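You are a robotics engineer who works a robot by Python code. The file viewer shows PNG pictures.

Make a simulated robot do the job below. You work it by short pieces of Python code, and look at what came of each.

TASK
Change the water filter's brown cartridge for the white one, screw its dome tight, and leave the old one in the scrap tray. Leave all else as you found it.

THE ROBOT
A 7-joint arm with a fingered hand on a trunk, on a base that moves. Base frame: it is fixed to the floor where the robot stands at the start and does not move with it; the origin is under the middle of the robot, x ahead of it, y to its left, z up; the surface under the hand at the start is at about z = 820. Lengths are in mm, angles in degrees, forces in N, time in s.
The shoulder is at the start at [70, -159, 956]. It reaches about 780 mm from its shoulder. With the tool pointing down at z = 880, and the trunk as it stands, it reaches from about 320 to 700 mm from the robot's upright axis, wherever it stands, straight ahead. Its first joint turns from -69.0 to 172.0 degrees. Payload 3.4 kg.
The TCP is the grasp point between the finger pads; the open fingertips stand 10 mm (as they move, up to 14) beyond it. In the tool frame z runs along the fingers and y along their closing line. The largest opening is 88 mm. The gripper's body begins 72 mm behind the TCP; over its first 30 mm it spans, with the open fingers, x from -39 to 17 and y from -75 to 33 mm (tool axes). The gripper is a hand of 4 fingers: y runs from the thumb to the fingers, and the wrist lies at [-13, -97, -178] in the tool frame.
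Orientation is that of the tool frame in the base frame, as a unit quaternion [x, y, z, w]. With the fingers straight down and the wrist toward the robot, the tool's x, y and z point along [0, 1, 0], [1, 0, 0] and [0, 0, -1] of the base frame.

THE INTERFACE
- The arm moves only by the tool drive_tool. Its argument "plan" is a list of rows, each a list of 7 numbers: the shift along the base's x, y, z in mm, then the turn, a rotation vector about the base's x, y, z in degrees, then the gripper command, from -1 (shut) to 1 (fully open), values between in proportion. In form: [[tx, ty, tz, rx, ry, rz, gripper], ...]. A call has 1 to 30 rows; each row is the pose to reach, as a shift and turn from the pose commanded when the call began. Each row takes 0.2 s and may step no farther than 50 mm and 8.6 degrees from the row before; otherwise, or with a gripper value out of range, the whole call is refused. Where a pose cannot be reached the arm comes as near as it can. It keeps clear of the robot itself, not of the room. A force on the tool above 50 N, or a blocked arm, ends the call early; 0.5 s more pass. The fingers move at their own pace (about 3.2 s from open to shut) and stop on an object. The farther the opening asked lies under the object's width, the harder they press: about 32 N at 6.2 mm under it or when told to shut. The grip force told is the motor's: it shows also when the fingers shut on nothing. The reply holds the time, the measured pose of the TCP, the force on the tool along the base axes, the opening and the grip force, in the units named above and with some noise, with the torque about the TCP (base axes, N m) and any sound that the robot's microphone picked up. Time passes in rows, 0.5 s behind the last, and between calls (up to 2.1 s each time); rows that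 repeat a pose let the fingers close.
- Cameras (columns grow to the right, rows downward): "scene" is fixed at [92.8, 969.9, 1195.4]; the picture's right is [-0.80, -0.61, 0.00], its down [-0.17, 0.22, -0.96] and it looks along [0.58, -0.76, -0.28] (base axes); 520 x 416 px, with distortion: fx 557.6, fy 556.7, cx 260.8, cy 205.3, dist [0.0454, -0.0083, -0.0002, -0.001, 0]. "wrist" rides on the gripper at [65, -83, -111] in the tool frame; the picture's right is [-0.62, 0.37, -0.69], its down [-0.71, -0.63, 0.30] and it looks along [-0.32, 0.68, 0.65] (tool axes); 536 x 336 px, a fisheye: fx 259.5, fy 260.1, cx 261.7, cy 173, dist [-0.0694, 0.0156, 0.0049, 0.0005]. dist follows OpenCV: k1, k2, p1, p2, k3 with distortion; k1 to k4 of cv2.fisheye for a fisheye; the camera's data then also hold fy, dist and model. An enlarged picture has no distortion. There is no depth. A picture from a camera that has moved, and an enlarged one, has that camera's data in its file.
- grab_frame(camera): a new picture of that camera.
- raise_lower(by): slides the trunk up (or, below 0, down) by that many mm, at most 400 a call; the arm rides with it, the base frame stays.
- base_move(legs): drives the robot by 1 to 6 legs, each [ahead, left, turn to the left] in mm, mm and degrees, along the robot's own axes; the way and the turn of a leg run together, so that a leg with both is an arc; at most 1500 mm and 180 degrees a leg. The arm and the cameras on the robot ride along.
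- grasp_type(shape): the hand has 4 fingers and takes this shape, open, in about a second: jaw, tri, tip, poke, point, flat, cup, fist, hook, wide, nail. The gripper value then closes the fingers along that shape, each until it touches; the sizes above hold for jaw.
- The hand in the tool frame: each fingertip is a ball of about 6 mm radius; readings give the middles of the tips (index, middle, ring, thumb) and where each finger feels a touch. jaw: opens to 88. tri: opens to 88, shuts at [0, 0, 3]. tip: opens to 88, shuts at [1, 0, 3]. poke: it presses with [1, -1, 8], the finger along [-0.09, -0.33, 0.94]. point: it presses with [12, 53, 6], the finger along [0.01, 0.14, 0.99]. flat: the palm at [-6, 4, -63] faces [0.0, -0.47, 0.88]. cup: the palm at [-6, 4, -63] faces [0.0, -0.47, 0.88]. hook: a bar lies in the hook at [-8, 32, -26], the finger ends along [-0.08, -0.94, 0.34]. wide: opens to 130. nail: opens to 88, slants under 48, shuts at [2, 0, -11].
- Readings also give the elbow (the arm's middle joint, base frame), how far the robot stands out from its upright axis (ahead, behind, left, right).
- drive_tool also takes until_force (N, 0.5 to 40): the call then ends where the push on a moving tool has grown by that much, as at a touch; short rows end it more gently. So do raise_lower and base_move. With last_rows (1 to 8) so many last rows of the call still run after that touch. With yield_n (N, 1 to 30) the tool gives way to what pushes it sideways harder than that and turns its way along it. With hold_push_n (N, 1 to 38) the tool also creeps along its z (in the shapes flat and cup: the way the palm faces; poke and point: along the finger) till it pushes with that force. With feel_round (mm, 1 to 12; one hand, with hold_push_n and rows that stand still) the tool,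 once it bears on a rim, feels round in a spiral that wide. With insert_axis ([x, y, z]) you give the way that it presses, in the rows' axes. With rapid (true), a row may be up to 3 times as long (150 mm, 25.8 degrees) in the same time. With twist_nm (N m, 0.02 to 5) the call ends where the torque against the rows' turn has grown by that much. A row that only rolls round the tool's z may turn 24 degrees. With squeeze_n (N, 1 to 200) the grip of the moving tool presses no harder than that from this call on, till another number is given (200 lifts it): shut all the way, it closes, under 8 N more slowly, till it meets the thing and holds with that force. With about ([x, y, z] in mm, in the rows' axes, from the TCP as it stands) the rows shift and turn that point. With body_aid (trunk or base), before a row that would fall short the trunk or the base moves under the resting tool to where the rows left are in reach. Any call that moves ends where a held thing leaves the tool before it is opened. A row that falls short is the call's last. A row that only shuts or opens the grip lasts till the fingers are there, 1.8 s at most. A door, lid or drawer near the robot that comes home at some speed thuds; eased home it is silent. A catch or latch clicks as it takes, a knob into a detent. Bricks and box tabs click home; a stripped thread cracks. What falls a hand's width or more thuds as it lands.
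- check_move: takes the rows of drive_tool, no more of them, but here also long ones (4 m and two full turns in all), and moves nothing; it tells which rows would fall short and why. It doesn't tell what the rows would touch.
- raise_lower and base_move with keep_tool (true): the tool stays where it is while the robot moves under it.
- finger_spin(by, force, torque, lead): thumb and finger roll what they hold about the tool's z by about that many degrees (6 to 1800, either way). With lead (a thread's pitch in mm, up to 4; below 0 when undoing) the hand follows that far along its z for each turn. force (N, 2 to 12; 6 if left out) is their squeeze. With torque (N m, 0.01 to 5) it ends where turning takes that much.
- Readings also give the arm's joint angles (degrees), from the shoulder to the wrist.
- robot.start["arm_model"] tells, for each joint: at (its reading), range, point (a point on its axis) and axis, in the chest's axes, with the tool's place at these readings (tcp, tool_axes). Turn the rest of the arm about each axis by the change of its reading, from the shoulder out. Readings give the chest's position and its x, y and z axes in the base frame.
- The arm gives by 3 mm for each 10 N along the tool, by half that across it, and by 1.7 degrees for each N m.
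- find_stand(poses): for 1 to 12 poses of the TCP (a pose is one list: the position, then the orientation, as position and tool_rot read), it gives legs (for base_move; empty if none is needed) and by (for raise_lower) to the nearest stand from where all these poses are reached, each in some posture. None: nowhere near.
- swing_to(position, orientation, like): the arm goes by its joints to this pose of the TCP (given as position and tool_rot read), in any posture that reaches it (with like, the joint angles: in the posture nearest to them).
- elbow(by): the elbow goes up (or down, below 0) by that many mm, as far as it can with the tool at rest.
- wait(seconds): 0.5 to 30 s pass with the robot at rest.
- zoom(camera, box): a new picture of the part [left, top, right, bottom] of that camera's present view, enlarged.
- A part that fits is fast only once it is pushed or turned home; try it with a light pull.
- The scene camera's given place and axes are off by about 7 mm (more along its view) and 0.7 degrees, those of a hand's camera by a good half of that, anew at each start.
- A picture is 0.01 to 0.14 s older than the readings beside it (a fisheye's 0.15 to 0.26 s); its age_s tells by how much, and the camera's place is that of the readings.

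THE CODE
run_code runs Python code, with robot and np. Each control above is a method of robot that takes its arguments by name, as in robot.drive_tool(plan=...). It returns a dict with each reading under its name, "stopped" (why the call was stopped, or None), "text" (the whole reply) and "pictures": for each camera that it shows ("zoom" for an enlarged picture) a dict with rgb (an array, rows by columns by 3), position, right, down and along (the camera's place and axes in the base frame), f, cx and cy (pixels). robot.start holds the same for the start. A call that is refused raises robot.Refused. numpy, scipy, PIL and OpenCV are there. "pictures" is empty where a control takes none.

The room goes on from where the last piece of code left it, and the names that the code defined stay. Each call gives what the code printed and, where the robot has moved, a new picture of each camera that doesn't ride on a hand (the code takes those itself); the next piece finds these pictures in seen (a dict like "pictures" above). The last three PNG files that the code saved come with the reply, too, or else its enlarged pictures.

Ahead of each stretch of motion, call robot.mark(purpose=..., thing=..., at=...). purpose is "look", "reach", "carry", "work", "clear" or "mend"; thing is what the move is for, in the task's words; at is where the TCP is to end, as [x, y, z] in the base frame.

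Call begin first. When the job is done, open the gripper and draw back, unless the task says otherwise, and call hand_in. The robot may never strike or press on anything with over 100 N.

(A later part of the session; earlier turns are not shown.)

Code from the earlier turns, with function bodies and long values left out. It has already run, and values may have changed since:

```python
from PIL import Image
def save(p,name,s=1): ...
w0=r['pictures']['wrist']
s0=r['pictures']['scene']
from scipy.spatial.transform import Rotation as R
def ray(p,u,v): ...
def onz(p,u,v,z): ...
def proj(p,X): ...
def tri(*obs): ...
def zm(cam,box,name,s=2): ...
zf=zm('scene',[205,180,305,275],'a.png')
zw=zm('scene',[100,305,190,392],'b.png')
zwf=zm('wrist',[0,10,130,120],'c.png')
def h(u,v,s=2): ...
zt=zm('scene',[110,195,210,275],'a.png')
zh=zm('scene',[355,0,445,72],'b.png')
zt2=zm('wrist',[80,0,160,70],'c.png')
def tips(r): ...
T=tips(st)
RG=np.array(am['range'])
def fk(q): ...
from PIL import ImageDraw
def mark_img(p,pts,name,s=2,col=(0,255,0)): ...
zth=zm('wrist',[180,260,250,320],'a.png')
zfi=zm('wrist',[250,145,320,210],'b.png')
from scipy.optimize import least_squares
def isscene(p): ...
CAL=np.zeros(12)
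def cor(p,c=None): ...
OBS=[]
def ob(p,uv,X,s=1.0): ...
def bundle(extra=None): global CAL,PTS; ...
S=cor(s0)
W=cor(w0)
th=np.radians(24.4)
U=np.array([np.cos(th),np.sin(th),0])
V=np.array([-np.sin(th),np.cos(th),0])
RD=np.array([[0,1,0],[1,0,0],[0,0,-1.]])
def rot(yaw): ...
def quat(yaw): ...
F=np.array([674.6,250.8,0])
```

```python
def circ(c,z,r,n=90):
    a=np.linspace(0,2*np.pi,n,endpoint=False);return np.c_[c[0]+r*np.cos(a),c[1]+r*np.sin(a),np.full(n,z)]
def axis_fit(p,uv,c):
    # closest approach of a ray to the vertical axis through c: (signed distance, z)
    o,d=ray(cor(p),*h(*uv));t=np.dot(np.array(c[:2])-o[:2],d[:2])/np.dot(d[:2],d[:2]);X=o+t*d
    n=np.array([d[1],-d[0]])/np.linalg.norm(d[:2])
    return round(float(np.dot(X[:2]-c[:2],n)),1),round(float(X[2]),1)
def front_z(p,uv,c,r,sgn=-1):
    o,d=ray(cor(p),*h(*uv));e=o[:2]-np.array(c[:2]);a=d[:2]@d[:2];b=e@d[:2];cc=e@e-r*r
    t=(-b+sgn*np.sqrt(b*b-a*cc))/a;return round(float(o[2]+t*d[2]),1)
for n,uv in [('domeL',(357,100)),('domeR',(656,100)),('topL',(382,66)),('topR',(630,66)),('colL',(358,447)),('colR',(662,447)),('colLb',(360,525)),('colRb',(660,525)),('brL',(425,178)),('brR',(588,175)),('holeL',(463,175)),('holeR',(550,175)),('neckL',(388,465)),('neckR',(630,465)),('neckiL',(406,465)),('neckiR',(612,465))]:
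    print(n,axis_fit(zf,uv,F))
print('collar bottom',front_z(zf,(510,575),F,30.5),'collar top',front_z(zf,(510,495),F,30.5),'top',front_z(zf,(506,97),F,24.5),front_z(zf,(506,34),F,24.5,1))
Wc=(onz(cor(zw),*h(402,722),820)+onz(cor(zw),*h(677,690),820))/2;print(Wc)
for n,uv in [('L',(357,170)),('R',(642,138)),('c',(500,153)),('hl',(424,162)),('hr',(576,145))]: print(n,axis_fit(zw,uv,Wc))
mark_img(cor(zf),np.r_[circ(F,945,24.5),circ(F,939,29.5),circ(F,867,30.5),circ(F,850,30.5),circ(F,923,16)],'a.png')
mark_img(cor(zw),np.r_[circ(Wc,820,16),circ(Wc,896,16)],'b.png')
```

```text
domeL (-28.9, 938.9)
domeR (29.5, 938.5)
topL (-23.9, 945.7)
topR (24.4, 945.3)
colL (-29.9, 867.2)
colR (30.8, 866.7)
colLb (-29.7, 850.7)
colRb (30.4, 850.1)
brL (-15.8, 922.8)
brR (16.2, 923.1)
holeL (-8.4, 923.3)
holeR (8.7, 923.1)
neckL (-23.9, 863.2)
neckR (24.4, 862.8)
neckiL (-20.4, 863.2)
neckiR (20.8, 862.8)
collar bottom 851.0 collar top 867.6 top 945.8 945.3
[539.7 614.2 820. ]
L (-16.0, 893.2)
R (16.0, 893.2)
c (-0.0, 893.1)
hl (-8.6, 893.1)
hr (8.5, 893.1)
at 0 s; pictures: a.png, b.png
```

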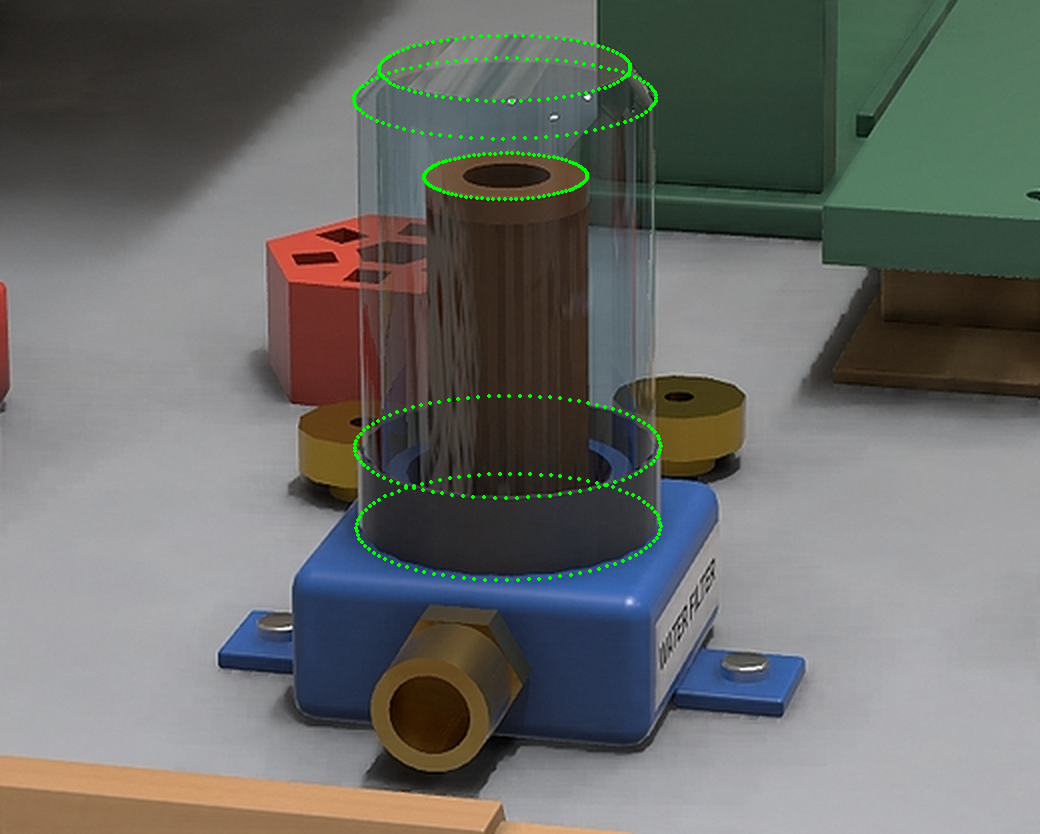

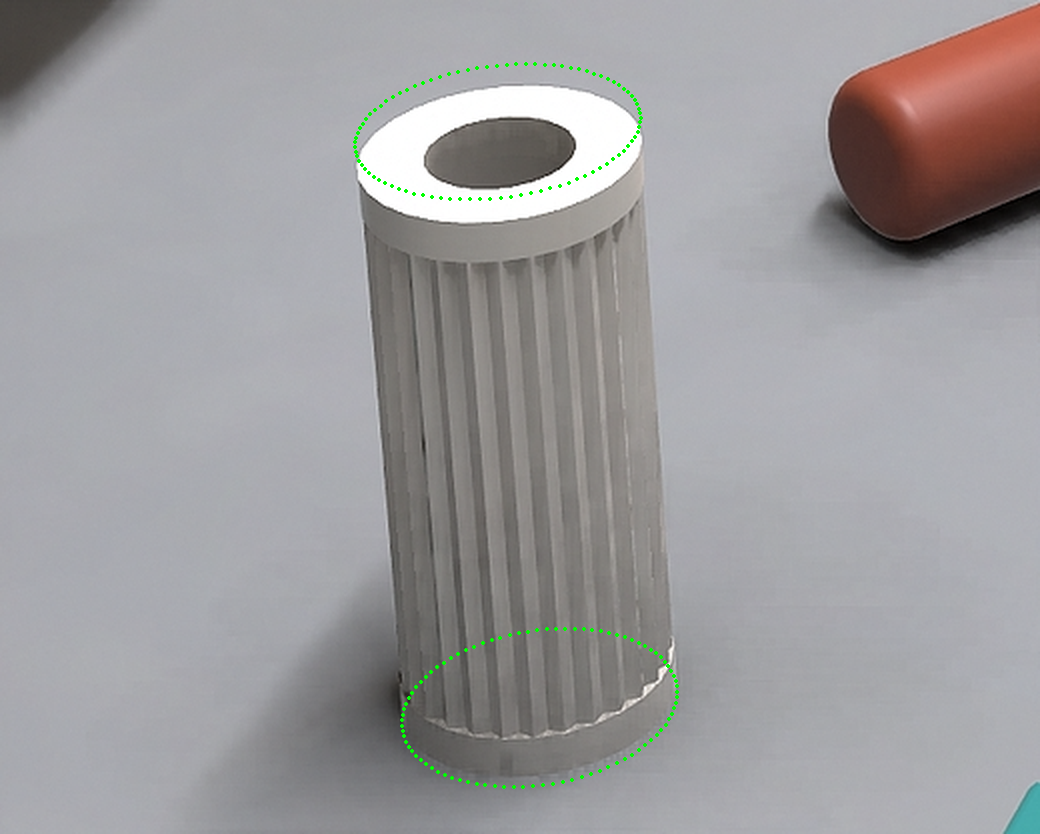

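```python
MID=RG.mean(1);HALF=(RG[:,1]-RG[:,0])/2
def ik(pos,Rm,q,stand,it=60):
    bx,by,hd,cz=stand;Rc=R.from_euler('z',hd,degrees=True).as_matrix()
    p=Rc.T@(np.array(pos)-[bx,by,cz]);Rt=Rc.T@Rm;q=q.copy()
    for k in range(it):
        t,Rr,pts,axs=fk(q)
        e=np.r_[(p-t)/300,R.from_matrix(Rt@Rr.T).as_rotvec()]
        J=np.r_[np.cross(axs,t-pts).T/300,axs.T]
        Ji=J.T@np.linalg.inv(J@J.T+1e-4*np.eye(6))
        g=-((q-MID)/HALF)**5*0.3*(k<it-10)
        dq=Ji@e+(np.eye(7)-Ji@J)@g
        dq*=min(1,0.15/np.abs(dq).max()) if np.abs(dq).max()>0 else 1
        q=np.clip(q+np.degrees(dq),RG[:,0],RG[:,1])
    t,Rr,pts,axs=fk(q)
    return q,np.linalg.norm(p-t),Rc@pts[3]+[bx,by,cz]
def stand(u,v,hd,cz): b=u*U+v*V;return (b[0],b[1],hd,cz)
for sd in [stand(205,95,45,1185),stand(170,95,45,1185)]:
    print(np.round(sd))
    q0,e,el=ik([674.6,250.8,930],rot(24),np.array([40,20,0,80,0,-70,0.]),sd,150)
    for dr in (-1,1):
        q=q0
        for y in range(24,24+dr*181,dr*10):
            q,e,el=ik([674.6,250.8,930],rot(y),q,sd,30)
            if (y-24)%30==0: print(y,np.round(q),round(e,1),np.round(el))
    for n,p,y in [('tray',[895,266,885],15),('white',[540,614,880],65),('lift',[675,251,1030],24)]:
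        q,e,el=ik(p,rot(y),q0,sd,150);print(n,np.round(q),round(e,1),np.round(el))
```

```text
[ 147.  171.   45. 1185.]
24 [140.   9. -25. 127. -23.  25.  24.] 0.0 [ 484.  208. 1381.]
-6 [137.  -3. -20. 126.  28.  16.  12.] 0.0 [ 452.  261. 1373.]
-36 [127. -23. -30. 117.   9. -11.  73.] 7.4 [ 400.  336. 1323.]
-66 [130.  -7. -17. 104. -29. -41. 128.] 0.0 [ 453.  291. 1343.]
-96 [123.  -7. -23.  91.  -6. -60. 133.] 0.0 [ 468.  301. 1314.]
-126 [113.  -8. -36.  79.  18. -78. 140.] 0.0 [ 481.  311. 1275.]
-156 [106.  -6. -48.  72.  41. -92. 154.] 0.0 [ 498.  307. 1244.]
24 [140.   9. -25. 127. -23.  25.  24.] 0.0 [ 484.  208. 1381.]
54 [137.  10. -33. 120. -68.  39.  38.] 0.0 [ 498.  208. 1368.]
84 [129.   9. -39. 109. -91.  59.  37.] 0.0 [ 512.  227. 1339.]
114 [ 122.    9.  -41.   95. -108.   74.   28.] 0.0 [ 525.  237. 1311.]
144 [ 115.    7.  -42.   82. -120.   86.   14.] 0.0 [ 529.  254. 1281.]
174 [ 108.    1.  -46.   74. -129.   94.   -5.] 0.0 [ 519.  281. 1254.]
204 [ 103.   -8.  -53.   72. -135.   95.  -29.] 0.0 [ 492.  316. 1232.]
tray [110.  35.  -1.  59. -31. -12.  21.] 0.0 [ 581.  152. 1237.]
white [116. -16.   9.  79.   1.   1.  -3.] 0.0 [ 428.  345. 1278.]
lift [156.  -3. -31. 129. -69.  17.  72.] 0.0 [ 403.  204. 1433.]
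[ 116.  157.   45. 1185.]
24 [139.  13. -22. 119. -20.  19.  18.] 0.0 [ 468.  179. 1373.]
-6 [133.  -5. -23. 117.  24.  10.  18.] 0.0 [ 423.  261. 1358.]
-36 [125. -20. -30. 108.  -4. -15.  84.] 0.0 [ 385.  317. 1319.]
-66 [126.  -4. -18.  95. -28. -45. 124.] 0.0 [ 439.  274. 1328.]
-96 [118.  -5. -25.  79.  -5. -65. 131.] 0.0 [ 452.  286. 1292.]
-126 [107.  -5. -40.  65.  21. -85. 140.] 0.0 [ 466.  292. 1247.]
-156 [100.  -1. -51.  57.  43. -99. 158.] 0.0 [ 487.  278. 1218.]
24 [139.  13. -22. 119. -20.  19.  18.] 0.0 [ 468.  179. 1373.]
54 [143.  27. -23. 112. -78.  20.  38.] 0.0 [ 493.  116. 1364.]
84 [125.  10. -38. 100. -94.  59.  43.] 0.0 [ 489.  213. 1326.]
114 [ 117.   11.  -41.   85. -108.   76.   34.] 0.0 [ 503.  222. 1292.]
144 [ 110.   10.  -42.   70. -119.   90.   20.] 0.0 [ 510.  233. 1258.]
174 [ 103.    6.  -47.   59. -127.   99.    1.] 0.0 [ 504.  253. 1228.]
204 [  97.   -3.  -57.   57. -131.  102.  -24.] 0.0 [ 482.  285. 1206.]
tray [ 98.  35.   9.  39. -22. -22.  10.] 0.0 [ 552.  148. 1190.]
white [105.   2.  32.  69. -87. -17.  58.] 0.0 [ 470.  292. 1237.]
lift [159.  13. -23. 121. -29.   2.  23.] 0.0 [ 413.  127. 1429.]
at 0 s; pictures: none, as the robot has not moved
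```

```python
for sd in [stand(170,50,55,1195)]:
    print(np.round(sd))
    q0,e,el=ik([674.6,250.8,930],rot(24),np.array([130,20,0,100,0,-10,0.]),sd,150)
    for dr in (-1,1):
        q=q0
        for y in range(24,24+dr*211,dr*10):
            q,e,el=ik([674.6,250.8,930],rot(y),q,sd,30)
            if (y-24)%30==0: print(y,np.round(q),round(e,1),np.round(el))
    for n,p,y in [('tray',[895,266,885],15),('tray hi',[895,266,960],15),('white',[540,614,880],65),('lift',[675,251,1030],24),('lift',[675,251,1030],120)]:
        q,e,el=ik(p,rot(y),q0,sd,150);print(n,np.round(q),round(e,1),np.round(el))
```

```text
[ 134.  116.   55. 1195.]
24 [136.   9. -31. 123. -24.  26.  33.] 0.0 [ 471.  219. 1375.]
-6 [131.  -4. -28. 121.  19.  12.  30.] 0.0 [ 429.  272. 1361.]
-36 [122. -18. -35. 112.   6. -15.  80.] 0.0 [ 386.  321. 1319.]
-66 [123.  -5. -26.  98. -16. -42. 120.] 0.0 [ 435.  292. 1328.]
-96 [115.  -4. -34.  84.   5. -63. 127.] 0.0 [ 450.  300. 1294.]
-126 [105.  -3. -47.  72.  29. -83. 138.] 0.0 [ 467.  304. 1251.]
-156 [100.   2. -54.  65.  47. -97. 156.] 0.0 [ 491.  289. 1229.]
-186 [  97.    5.  -61.   68.   67. -103.  172.] 1.6 [ 501.  281. 1218.]
24 [136.   9. -31. 123. -24.  26.  33.] 0.0 [ 471.  219. 1375.]
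54 [132.  11. -39. 117. -64.  42.  43.] 0.0 [ 486.  220. 1359.]
84 [125.  12. -44. 106. -86.  61.  39.] 0.0 [ 502.  228. 1331.]
114 [ 119.   15.  -45.   92. -104.   74.   30.] 0.0 [ 517.  229. 1305.]
144 [ 112.   14.  -46.   78. -117.   87.   17.] 0.0 [ 522.  240. 1275.]
174 [ 105.   10.  -49.   68. -125.   96.   -1.] 0.0 [ 513.  262. 1246.]
204 [  98.    1.  -57.   65. -130.   98.  -25.] 0.0 [ 487.  293. 1222.]
234 [  94.  -11.  -67.   72. -131.   92.  -53.] 0.0 [ 443.  326. 1202.]
tray [106.  43.   1.  52. -35. -15.  25.] 0.0 [ 577.  139. 1226.]
tray hi [121.  41.  -8.  59. -31. -20.  22.] 0.0 [ 567.  133. 1281.]
white [108.  -1.  14.  69. -71.  -9.  59.] 0.0 [ 449.  314. 1257.]
lift [150.  -4. -39. 126. -68.  20.  78.] 0.0 [ 396.  214. 1426.]
lift [ 129.    9.  -53.   91. -113.   85.   35.] 0.0 [ 485.  225. 1355.]
at 0 s; pictures: none, as the robot has not moved
```

```python
def show(r,full=False):
    print(r['text'] if full else '\n'.join(l for l in r['text'].split('\n') if not l.startswith(('chest','stands','trunk','elbow'))))
robot.mark(purpose='reach',thing="water filter's dome",at=[552,537,1156])
r=robot.raise_lower(by=240,keep_tool=True);show(r,True)
if not r['stopped']:
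    t=np.radians(55);A=np.array([[np.sin(t),-(1-np.cos(t))],[1-np.cos(t),np.sin(t)]])/t
    a,l=np.linalg.solve(A,[132,115])
    r=robot.base_move(legs=[[float(a),float(l),55]]);show(r,True)
w1=robot.grab_frame(camera='wrist')['pictures']['wrist'];save(w1,'a.png',2)
```

```text
time_s: 4.0
position: [585.3, -99.3, 1154.7]
tool_rot: [0.707, 0.707, 0.0, -0.001]
ft_force: [-0.1, 0.0, 0.3]
ft_torque: [0.01, -0.01, 0.03]
width: 87.6
gripper_force: 0.0
shape: jaw
fingertips: [[5.0, 48.7, 1.6], [-8.8, 49.5, 3.5], [-22.6, 49.5, 0.0], [-0.6, -50.5, 2.0]]
joint angles: [155.2, -5.9, 2.8, 90.6, 0.7, -27.5, 6.0]
elbow: [214.6, -130.9, 1432.6]
trunk travel left (down, up): [-818.0, 22.0]
robot x, y, heading: [0.8, 0.2, 0.0]
stands out: [649.0, 225.0, 222.0, 222.0]
chest position: [0.8, -1.2, 1194.1]
chest axes: [[1.0, 0.0, -0.0006], [0.0, 1.0, 0.0006], [0.0006, -0.0006, 1.0]]
time_s: 7.0
position: [556.6, 530.0, 1156.0]
tool_rot: [0.306, 0.952, -0.001, -0.001]
ft_force: [0.4, 0.4, 0.3]
ft_torque: [-0.05, 0.0, 0.01]
width: 87.6
gripper_force: 0.1
shape: jaw
fingertips: [[5.0, 48.7, 1.6], [-8.8, 49.5, 3.5], [-22.6, 49.5, 0.0], [-0.6, -50.5, 2.0]]
joint angles: [155.3, -5.9, 2.8, 90.7, 0.7, -27.5, 6.0]
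elbow: [361.9, 215.1, 1434.1]
trunk travel left (down, up): [-816.0, 24.0]
robot x, y, heading: [128.5, 112.1, 54.5]
stands out: [648.0, 257.0, 248.0, 236.0]
chest position: [134.8, 112.8, 1193.0]
chest axes: [[0.5838, 0.8119, 0.0], [-0.8119, 0.5838, 0.0009], [0.0007, -0.0005, 1.0]]
at 7 s; pictures: scene, a.png
```

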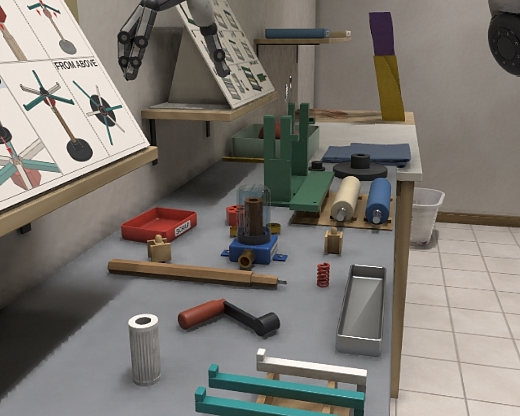

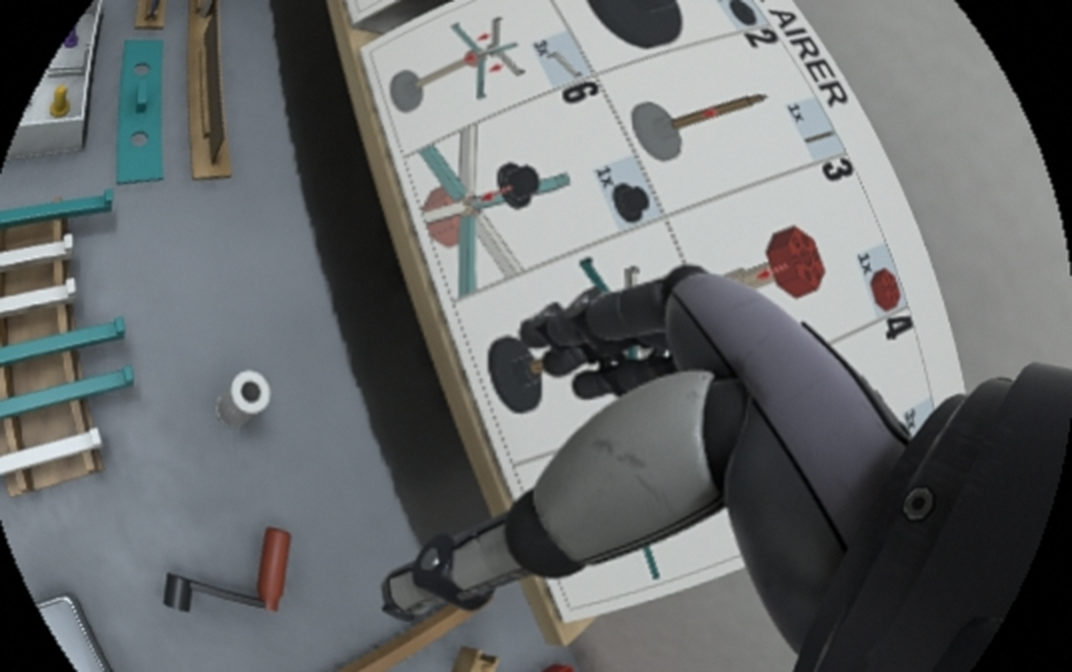

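```python
r1=r;T1=tips(r1)
zh1=zm('scene',[110,10,240,100],'a.png');mark_img(cor(zh1),T1,'a.png');print((proj(cor(zh1),T1)+.5)*2)
zw1=zm('wrist',[90,165,160,230],'b.png');mark_img(cor(zw1),np.r_[circ(Wc,820,16),circ(Wc,893,16)],'b.png')
zx1=zm('wrist',[100,240,320,336],'c.png');mark_img(cor(zx1),np.r_[circ(F,923,16)],'c.png')
```

```text
[[173.1 570.6]
 [160.8 578.9]
 [152.  546.7]
 [894.2 553.5]]
at 7 s; pictures: a.png, b.png, c.png
```

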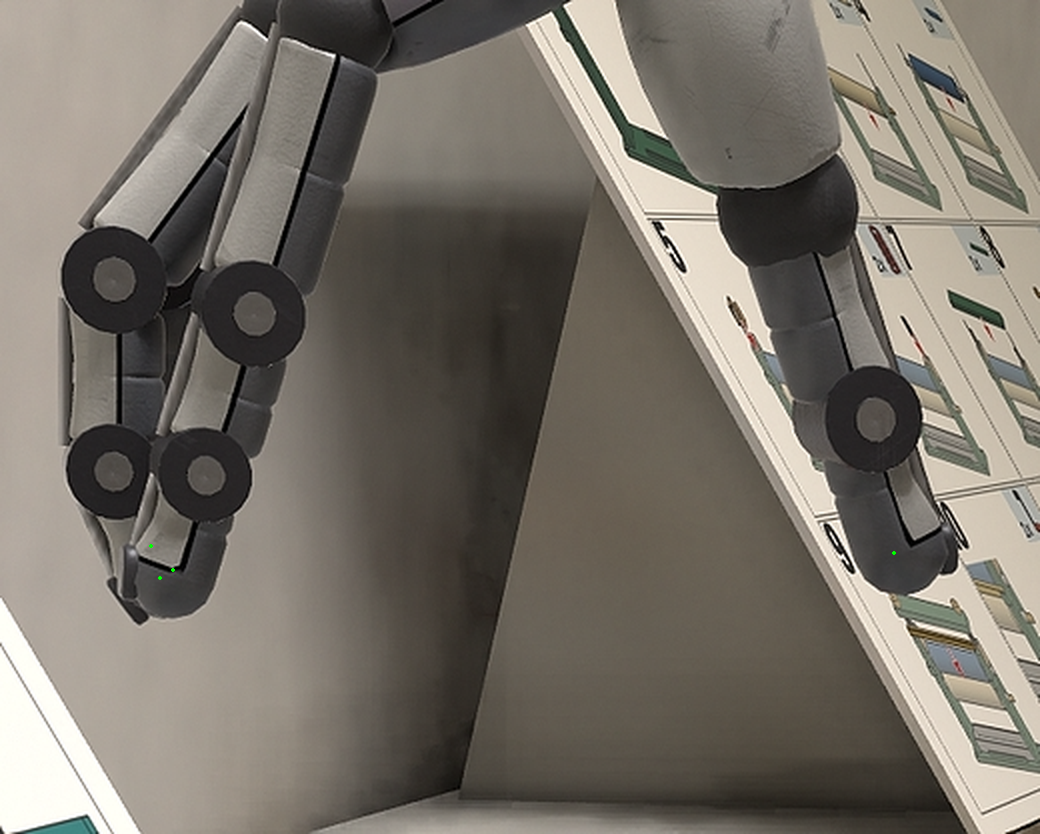

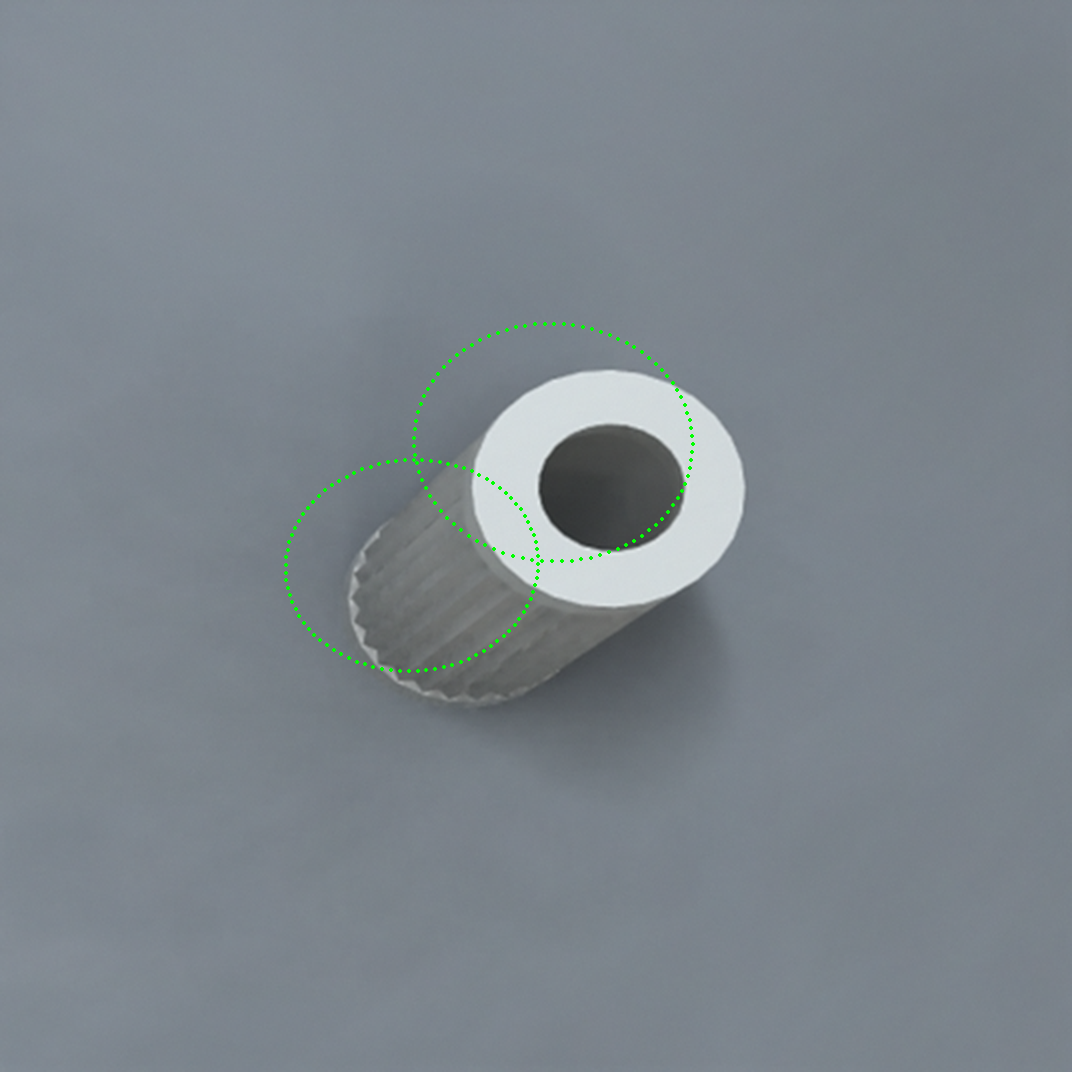

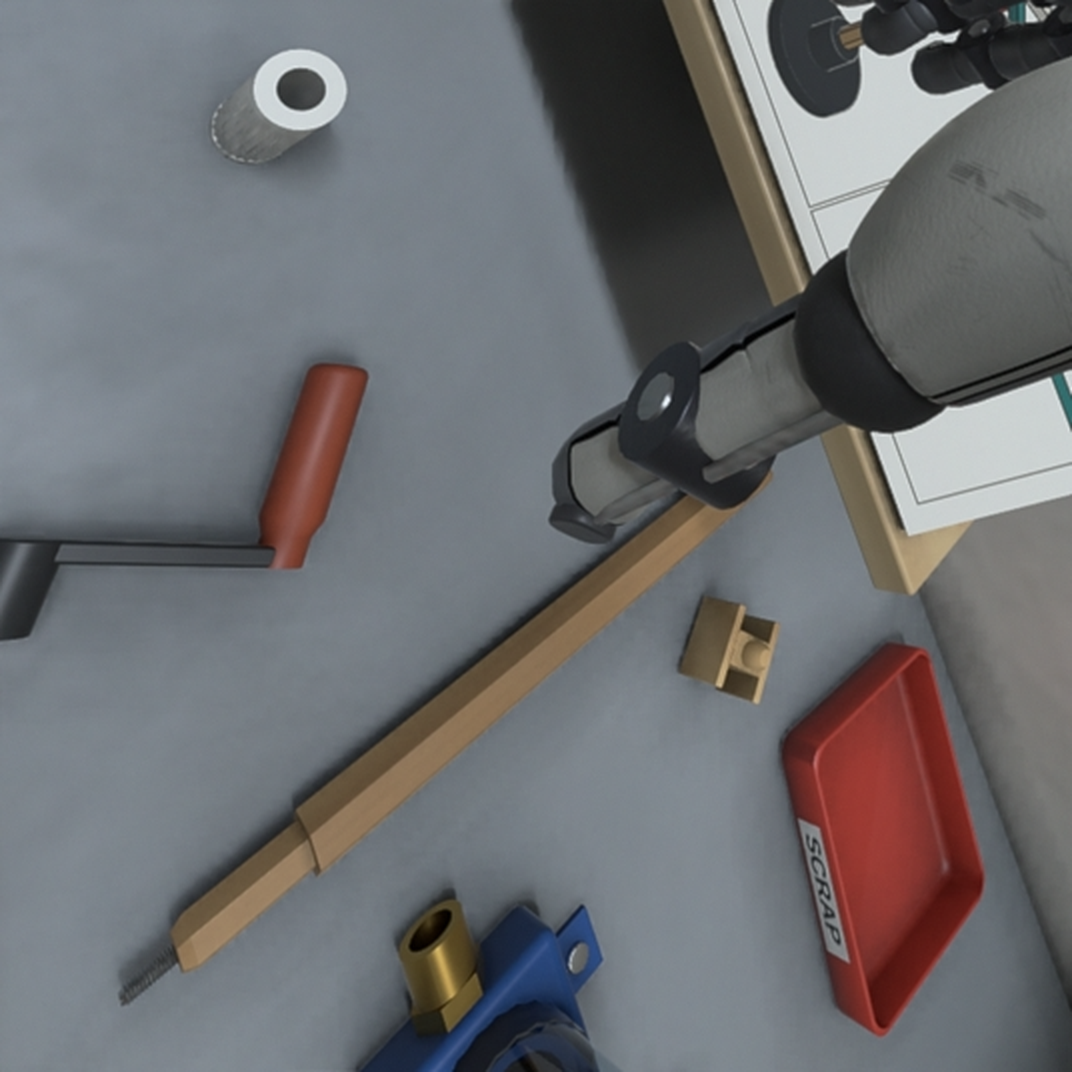

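```python
ob(zh1,(173,573),T1[0],1.0);ob(zh1,(900,549),T1[3],1.0)
ob(zw,(500,153),'white',.6);ob(zw1,(611,487),'white',1.)
for n,uv in [('labTL',(819,826)),('labBL',(798,818)),('labTR',(850,963)),('labBR',(827,953))]: ob(zx1,uv,n,1.2)
ob(zx1,(429,929),'pipe',1.2);ob(zf,(429,714),'pipe',.6)
ob(zx1,(578,958),'screw2',1.2);ob(zf,(279,622),'screw2',.8)
s=bundle()
print('shelfL corner',tri((cor(s0),*h(315,294)),(cor(zx1),*h(913,594))))
print('wood2 top',tri((cor(zt),*h(499,419)),(cor(zx1),*h(762,657))))
print('shelf edge',onz(cor(zx1),*h(700,0),1045))
```

```text
cal [-0.61, -0.51, 0.1, -6.43, 1.37, 5.45, 0.27, -0.0, -0.15, 4.36, 0.02, 2.88] cost 4.672528241907241
sd [0.13, 0.17, 0.16, 2.35, 2.29, 3.62, 0.23, 0.3, 0.06, 1.12, 0.92, 1.45]
brown [674.2 251.6 924. ] [1.6 2.  1.2]
hex [813.5 121.7 849.8] [2.  2.1 1.5]
labBL [842.9 279.7 827.7] [2.2 2.3 1.6]
labBR [859.4 221.8 828. ] [2.2 2.3 1.6]
labTL [842.9 279.9 843.5] [2.2 2.3 1.6]
labTR [859.1 222.1 843.9] [2.1 2.3 1.6]
pipe [648.5 308.5 835.7] [1.8 1.9 1.9]
screw [630.5 231.5 825.9] [1.7 2.  1.5]
screw2 [718.5 271.3 826. ] [2.2 2.3 2.1]
white [546.3 609.8 890.2] [1.4 1.3 1.9]
y1 [720.4 131.8 835.9] [1.7 1.9 1.4]
y2 [766.2 187.6 835.7] [1.9 2.1 1.5]
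shelfL corner (array([ 712.1,  427.4, 1039.2]), [np.float64(0.22824924146229014), np.float64(0.22824924146212489)])
wood2 top (array([789.3, 367.9, 868. ]), [np.float64(0.5187249937636703), np.float64(0.5187249937636863)])
shelf edge [ 624.3  614.5 1045. ]
at 7 s; pictures: none, as the robot has not moved
```

```python
g=robot.grab_frame(camera='wrist');print(g.keys(),g['text'])
for i in range(3):
    p=robot.grab_frame(camera='wrist')['pictures']['wrist'];print(p['position'],p['along'].tolist())
def yaw_of(r):
    M=R.from_quat(r['tool_rot']).as_matrix();return np.degrees(np.arctan2(M[1,1],M[0,1]))
CMD={'p':np.array(r1['position'],float),'yaw':yaw_of(r1),'g':1.0};print(CMD)
def gv(w): return float(np.clip(w/44-1,-1,1))
def rows_of(poses):
    return [[*map(float,np.array(p)-CMD['p']),0.,0.,float((y-CMD['yaw']+180)%360-180),float(g)] for p,y,g in poses]
def tcp_for(c,z,yaw,off=(-2,0)):
    return np.array([c[0],c[1],z])-rot(yaw)@np.array([off[0],off[1],0])
def path(wps,yaw,g=None,step=32,blend=40,ystep=7.5,yspan=(0,1),nmin=2):
    # polyline with rounded corners, eased in and out
    P=[CMD['p']]+[np.array(w,float) for w in wps];D=[P[0]]
    for i in range(1,len(P)-1):
        a,b,c=P[i-1],P[i],P[i+1];la,lc=np.linalg.norm(a-b),np.linalg.norm(c-b)
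        bl=blend[i-1] if np.ndim(blend) else blend
        A=b+(a-b)/la*min(bl,la/2);C=b+(c-b)/lc*min(bl,lc/2)
        D+=[(1-t)**2*A+2*t*(1-t)*b+t*t*C for t in np.linspace(0,1,15)]
    D=np.array(D+[P[-1]]);s=np.r_[0,np.cumsum(np.linalg.norm(np.diff(D,axis=0),axis=1))]
    g=CMD['g'] if g is None else g
    for n in range(nmin,80):
        v=np.minimum(1,np.minimum(np.arange(1,n+1),np.arange(n,0,-1))/2.5);f=np.cumsum(v)/v.sum()
        fy=np.clip((f-yspan[0])/(yspan[1]-yspan[0]),0,1)
        if np.diff(np.r_[0,f]).max()*s[-1]<=step and np.diff(np.r_[0,fy]).max()*abs(yaw-CMD['yaw'])<=ystep: break
    return [(np.array([np.interp(x*s[-1],s,D[:,k]) for k in range(3)]),CMD['yaw']+(yaw-CMD['yaw'])*xy,g) for x,xy in zip(f,fy)]
LOG=[]
def run(poses,**kw):
    r=robot.drive_tool(plan=rows_of(poses),**kw);LOG.append(r)
    p,y,g=poses[-1]
    if r['stopped']:
        ym=yaw_of(r);ym+=360*round(((y+CMD['yaw'])/2-ym)/360);CMD.update(p=np.array(r['position'],float),yaw=ym,g=g)
    else: CMD.update(p=np.array(p,float),yaw=y,g=g)
    show(r);print('CMD',CMD,'yaw',round(yaw_of(r),1));return r
F=PTS['brown'].copy()
for y0 in (-30,-10,10):
    ps=path([tcp_for(F,1020,y0),tcp_for(F,975,y0)],y0,step=45)
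    ps2=ps[1::2]+[(tcp_for(F,928,y0),y0,1)]+[(tcp_for(F,928,y),y,1) for y in range(y0+20,240,20)]
    print(y0,len(ps),len(ps2),robot.check_move(plan=rows_of(ps2))['text'])
```

```text
dict_keys(['stopped', 'text', 'taken', 'pictures']) taken
[ 454.5  501.  1267.4] [0.6608, 0.3663, -0.6551]
[ 454.5  501.  1267.4] [0.6608, 0.3663, -0.6551]
[ 454.5  501.  1267.4] [0.6608, 0.3663, -0.6551]
{'p': array([ 556.6,  530. , 1156. ]), 'yaw': np.float64(54.36231530713206), 'g': 1.0}
-30 13 20 every row is in reach
fingertips at the last pose, as now bent (base frame): [[647.0, 210.0, 926.0], [635.0, 218.0, 925.0], [624.0, 227.0, 928.0], [706.0, 289.0, 927.0]]
-10 11 18 every row is in reach
fingertips at the last pose, as now bent (base frame): [[647.0, 210.0, 926.0], [635.0, 218.0, 925.0], [624.0, 227.0, 928.0], [706.0, 289.0, 927.0]]
10 10 17 every row is in reach
fingertips at the last pose, as now bent (base frame): [[647.0, 210.0, 926.0], [635.0, 218.0, 925.0], [624.0, 227.0, 928.0], [706.0, 289.0, 927.0]]
at 7 s; pictures: scene
```

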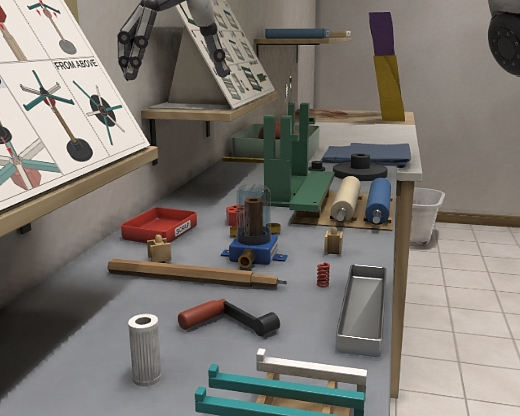

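```python
def rows_of(poses):
    return [[*map(float,np.array(p)-CMD['p']),0.,0.,float(y-CMD['yaw']),float(g)] for p,y,g in poses]
Y0=-20
robot.mark(purpose='reach',thing="water filter's dome",at=tcp_for(F,930,Y0).tolist())
r=robot.grasp_type(shape='tri');show(r)
r=run(path([tcp_for(F,1020,Y0),tcp_for(F,965,Y0)],Y0,step=40));r2=r;T2=tips(r)
w2=robot.grab_frame(camera='wrist')['pictures']['wrist']
def dome(c,dz=0): return np.r_[circ(c,946.5+dz,24.2),circ(c,939.7+dz,29.2),circ(c,868+dz,30.3),circ(c,852+dz,30.3)]
def box_of(p,pts,m=6):
    uv=proj(cor(p),pts);H,Wd=p['rgb'].shape[:2]
    return [int(max(0,uv[:,0].min()-m)),int(max(0,uv[:,1].min()-m)),int(min(Wd,uv[:,0].max()+m)),int(min(H,uv[:,1].max()+m))]
zw2=zm('wrist',box_of(w2,dome(F),15),'a.png');mark_img(cor(zw2),np.r_[dome(F),circ(F,924,16)],'a.png')
zs2=zm('scene',[205,140,305,220],'b.png');mark_img(cor(zs2),T2,'b.png');print((proj(cor(zs2),T2)+.5)*2)
save(w2,'c.png',2)
```

```text
time_s: 7.9
position: [556.8, 530.4, 1156.1]
tool_rot: [0.307, 0.952, -0.002, -0.002]
ft_force: [-0.5, -0.7, -0.3]
ft_torque: [0.02, -0.01, -0.01]
width: 86.3
gripper_force: 0.0
shape: tri
fingertips: [[6.7, 49.6, 2.3], [-6.9, 49.9, 2.6], [-20.4, -5.7, -44.1], [-0.6, -50.5, 2.0]]
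joint angles: [155.3, -5.9, 2.8, 90.7, 0.7, -27.5, 6.0]
robot x, y, heading: [128.5, 112.1, 54.5]
time_s: 11.5
position: [674.6, 253.2, 966.4]
tool_rot: [0.819, 0.574, -0.001, 0.0]
ft_force: [-0.2, -0.1, -0.1]
ft_torque: [0.02, 0.01, 0.01]
width: 86.3
gripper_force: 0.1
shape: tri
fingertips: [[6.7, 49.6, 2.3], [-6.9, 49.9, 2.6], [-21.2, -5.6, -45.5], [-0.6, -50.5, 2.0]]
joint angles: [131.2, -18.0, -34.0, 118.5, 23.9, -6.2, 43.6]
joints allow a turn about the tool's z of: [0.0, -80.0]
robot x, y, heading: [128.5, 112.1, 54.5]
CMD {'p': array([674.8, 253.5, 965. ]), 'yaw': np.float64(-20.000000000000007), 'g': 1.0} yaw -20.0
[[306.5 337. ]
 [375.  328.1]
 [620.4  92.4]
 [666.1 453.5]]
at 11 s; pictures: scene, a.png, b.png, c.png
```

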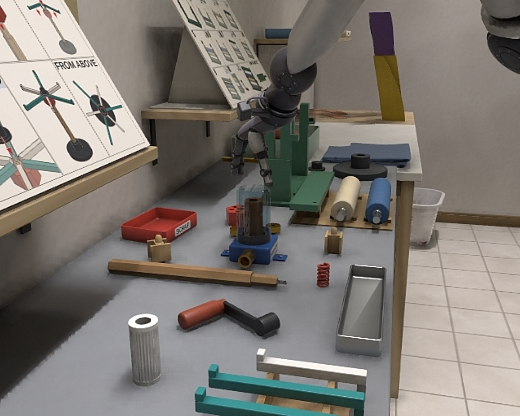

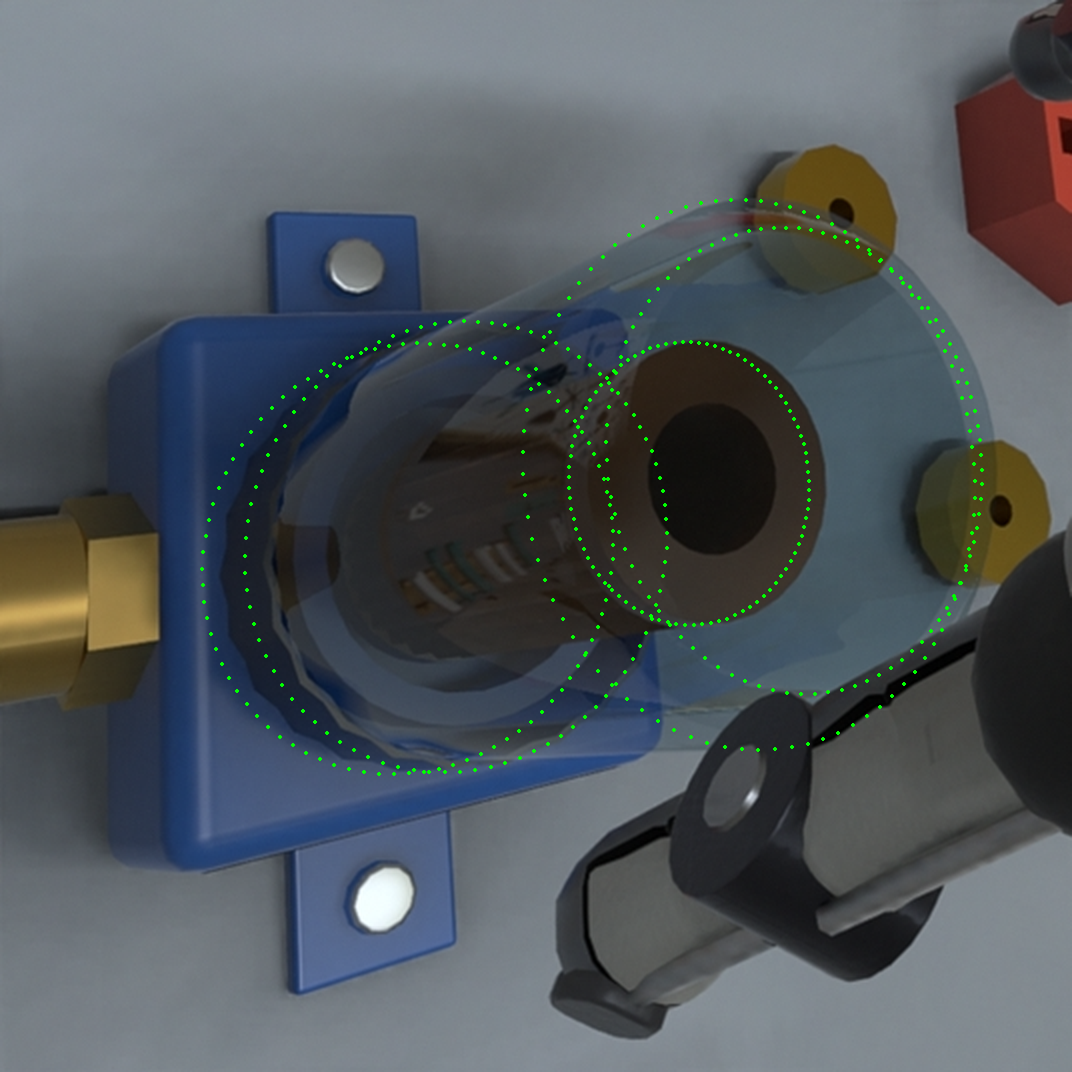

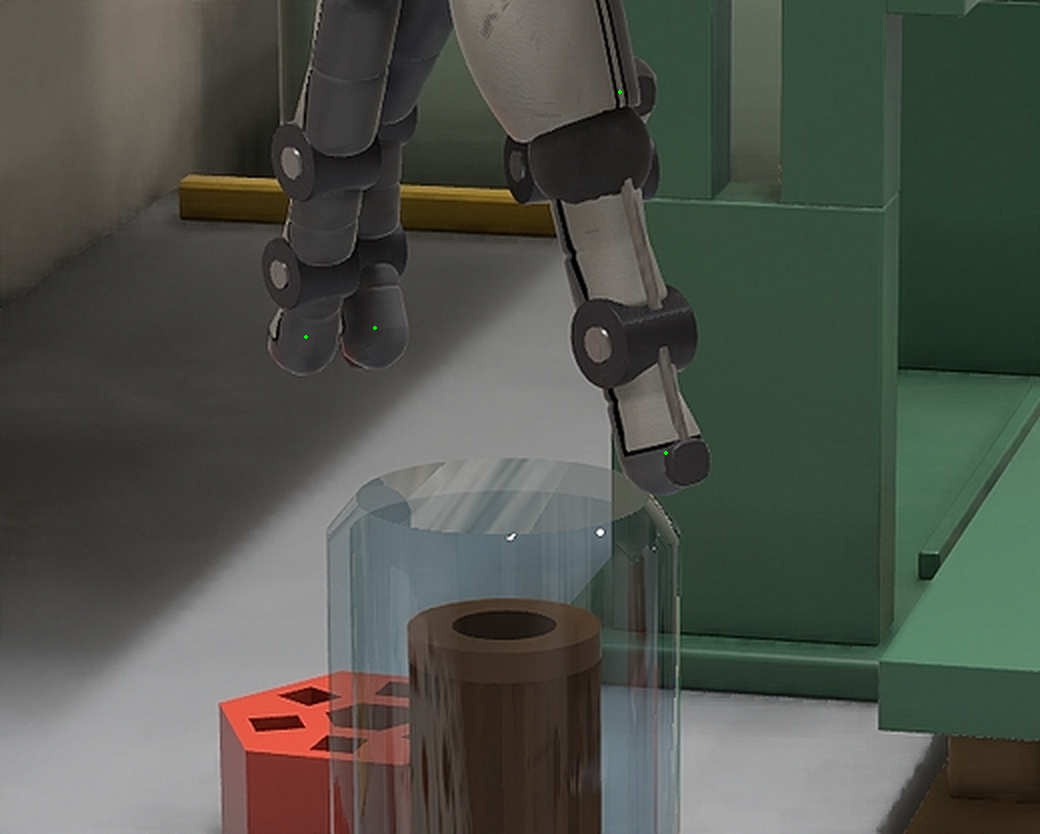

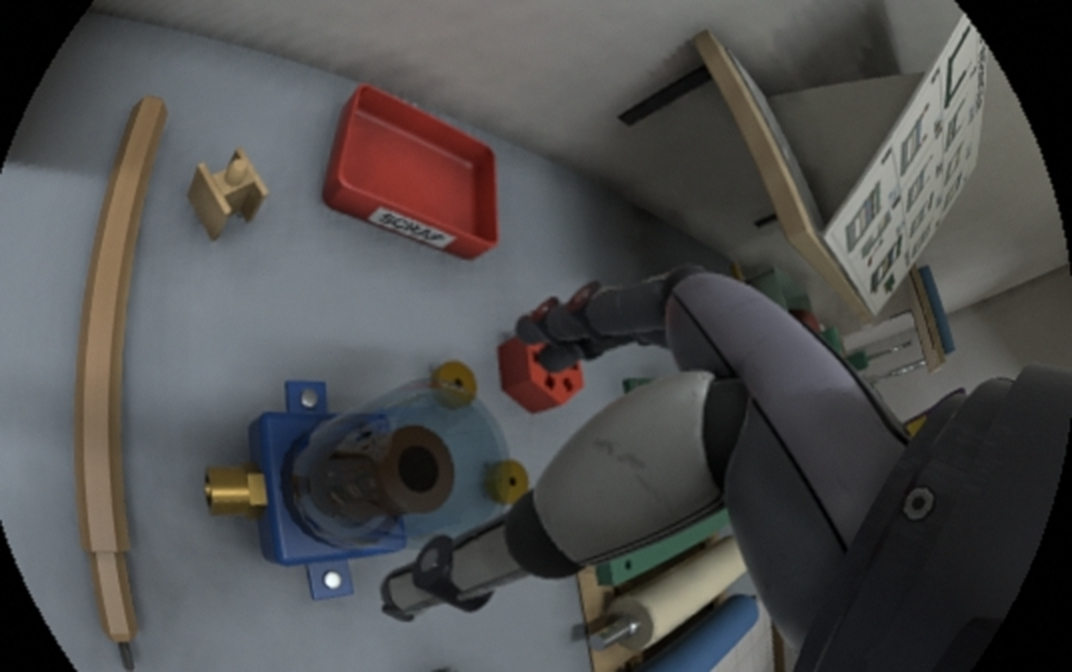

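```python
for n,uv in [('brown',(712,479)),('screw',(385,898)),('screw2',(357,265)),('y1',(1001,511)),('y2',(842,212))]: ob(zw2,uv,n,.5)
ob(zs2,(302,341),T2[0],.8);ob(zs2,(374,332),T2[1],.8);ob(zs2,(663,455),T2[3],1.)
s=bundle();F=PTS['brown'].copy();print((PTS['screw']+PTS['screw2'])/2)
def tcp_for(c,z,yaw,off=(-0.3,-0.3)):
    return np.array([c[0],c[1],z])-rot(yaw)@np.array([off[0],off[1],0])
mark_img(cor(zw2),np.r_[dome(F,F[2]-924),circ(F,F[2],16)],'a.png')
ps2=[(tcp_for(F,931,Y0),Y0,1)]+[(tcp_for(F,931,y),y,1) for y in range(Y0+10,230,10)]
print(robot.check_move(plan=rows_of(ps2))['text'])
```

```text
cal [-0.61, -0.36, 0.04, -8.33, 0.54, 8.59, 0.06, 0.14, -0.12, 3.71, -0.52, 2.82] cost 7.484070695667787
sd [0.11, 0.1, 0.11, 1.68, 1.88, 2.16, 0.13, 0.14, 0.04, 0.8, 0.7, 1.1]
brown [674.6 250.  924.3] [0.8 0.9 0.8]
hex [813.3 120.  850.2] [1.1 1.2 1.1]
labBL [843.2 277.5 827.8] [1.2 1.1 1.1]
labBR [859.4 219.6 828.2] [1.2 1.2 1.1]
labTL [843.1 277.7 843.6] [1.2 1.1 1.1]
labTR [859.1 219.9 844.1] [1.1 1.2 1.1]
pipe [647.8 308.1 837. ] [1.5 1.7 1.4]
screw [630.6 230.1 826.6] [0.7 0.8 0.9]
screw2 [719.  269.4 826.3] [0.9 0.9 1.4]
white [546.4 608.9 891.4] [1.  0.9 1.3]
y1 [720.5 129.8 836.6] [0.7 1.  1. ]
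y2 [766.6 185.3 836.2] [0.9 1.  1. ]
[674.8 249.7 826.4]
every row is in reach
fingertips at the last pose, as now bent (base frame): [[640.0, 213.0, 929.0], [630.0, 223.0, 928.0], [664.0, 270.0, 977.0], [711.0, 282.0, 930.0]]
at 11 s; pictures: scene, a.png
```

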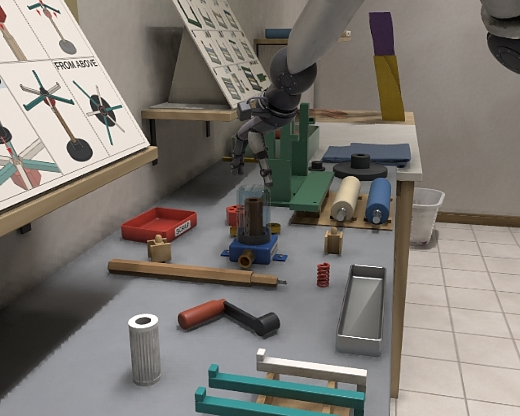

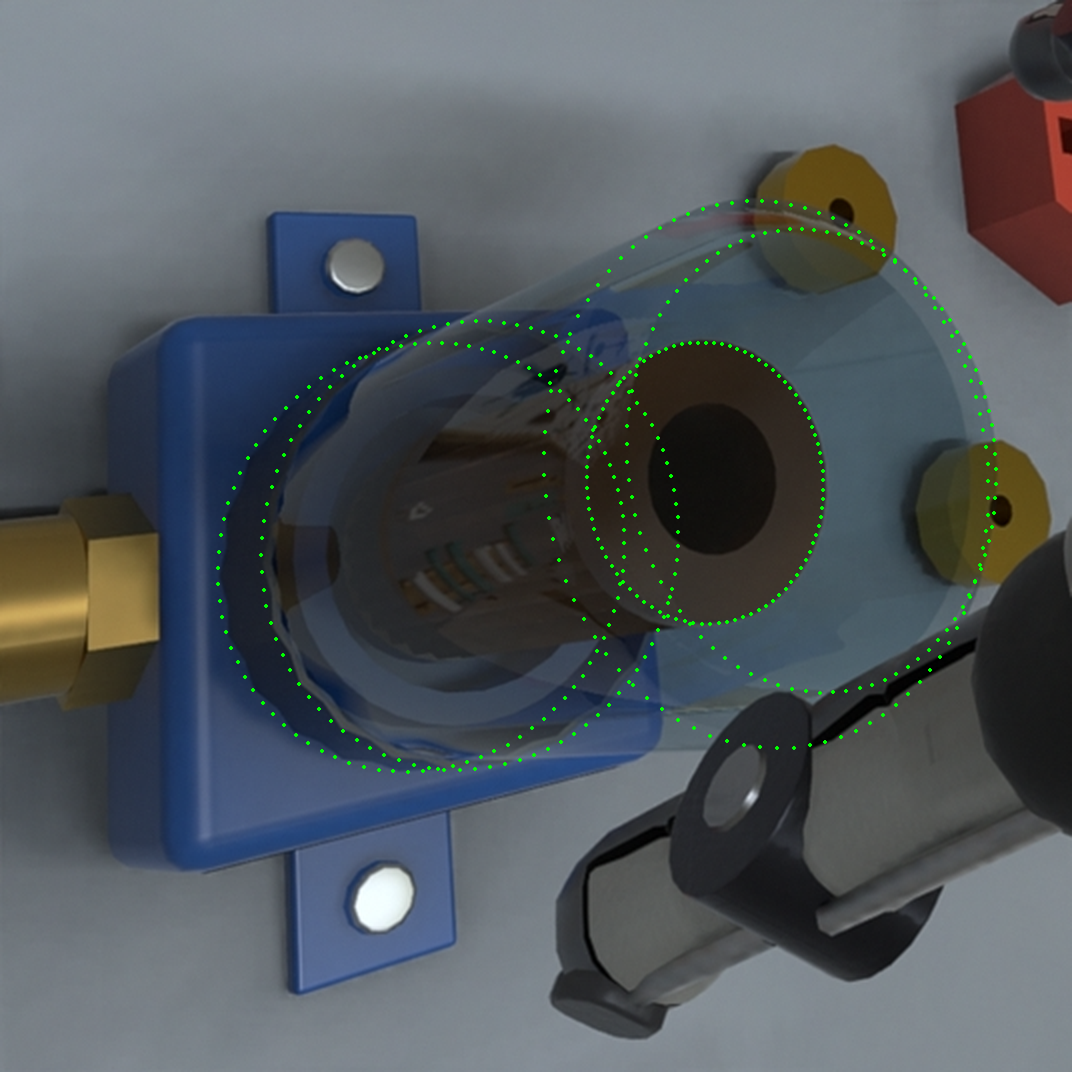

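```python
F=np.array([674.7,249.9,924.3]);CMD['p']=np.array(r2['position'],float);ZG=929
ps=path([tcp_for(F,ZG,Y0)],Y0,g=gv(76),step=12)
ps+=[(ps[-1][0],Y0,-1)]*2
r=run(ps);r3=r;print(tips(r))
zs=zm('scene',[205,160,305,260],'a.png')
zq=zm('wrist',[130,130,330,320],'b.png')
```

```text
time_s: 14.9
position: [673.3, 251.3, 927.5]
tool_rot: [0.819, 0.574, -0.001, -0.001]
ft_force: [-1.3, 1.6, 0.4]
mean force: [-1.03, 0.87, -0.07]
ft_torque: [0.04, 0.05, -0.02]
width: 40.5
gripper_force: 31.6
shape: tri
fingertips: [[7.6, 30.0, 2.7], [-6.8, 30.1, 3.0], [-21.4, -5.9, -53.2], [1.0, -31.7, 3.1]]
touch: [[7.3, 27.0, 3.3], [-7.6, 26.8, 3.1], -, [-0.3, -28.7, 3.1]]
joint angles: [125.3, -15.8, -32.6, 117.2, 25.3, -1.3, 44.8]
joints allow a turn about the tool's z of: [0.0, -80.0]
robot x, y, heading: [128.5, 112.1, 54.5]
CMD {'p': array([675.1, 250.1, 929. ]), 'yaw': -20, 'g': -1} yaw -20.0
[[704.1 248.2 924.7]
 [699.3 234.6 924.4]
 [660.6 233.2 980.7]
 [643.8 263.1 924.5]]
at 15 s; pictures: scene, a.png, b.png
```

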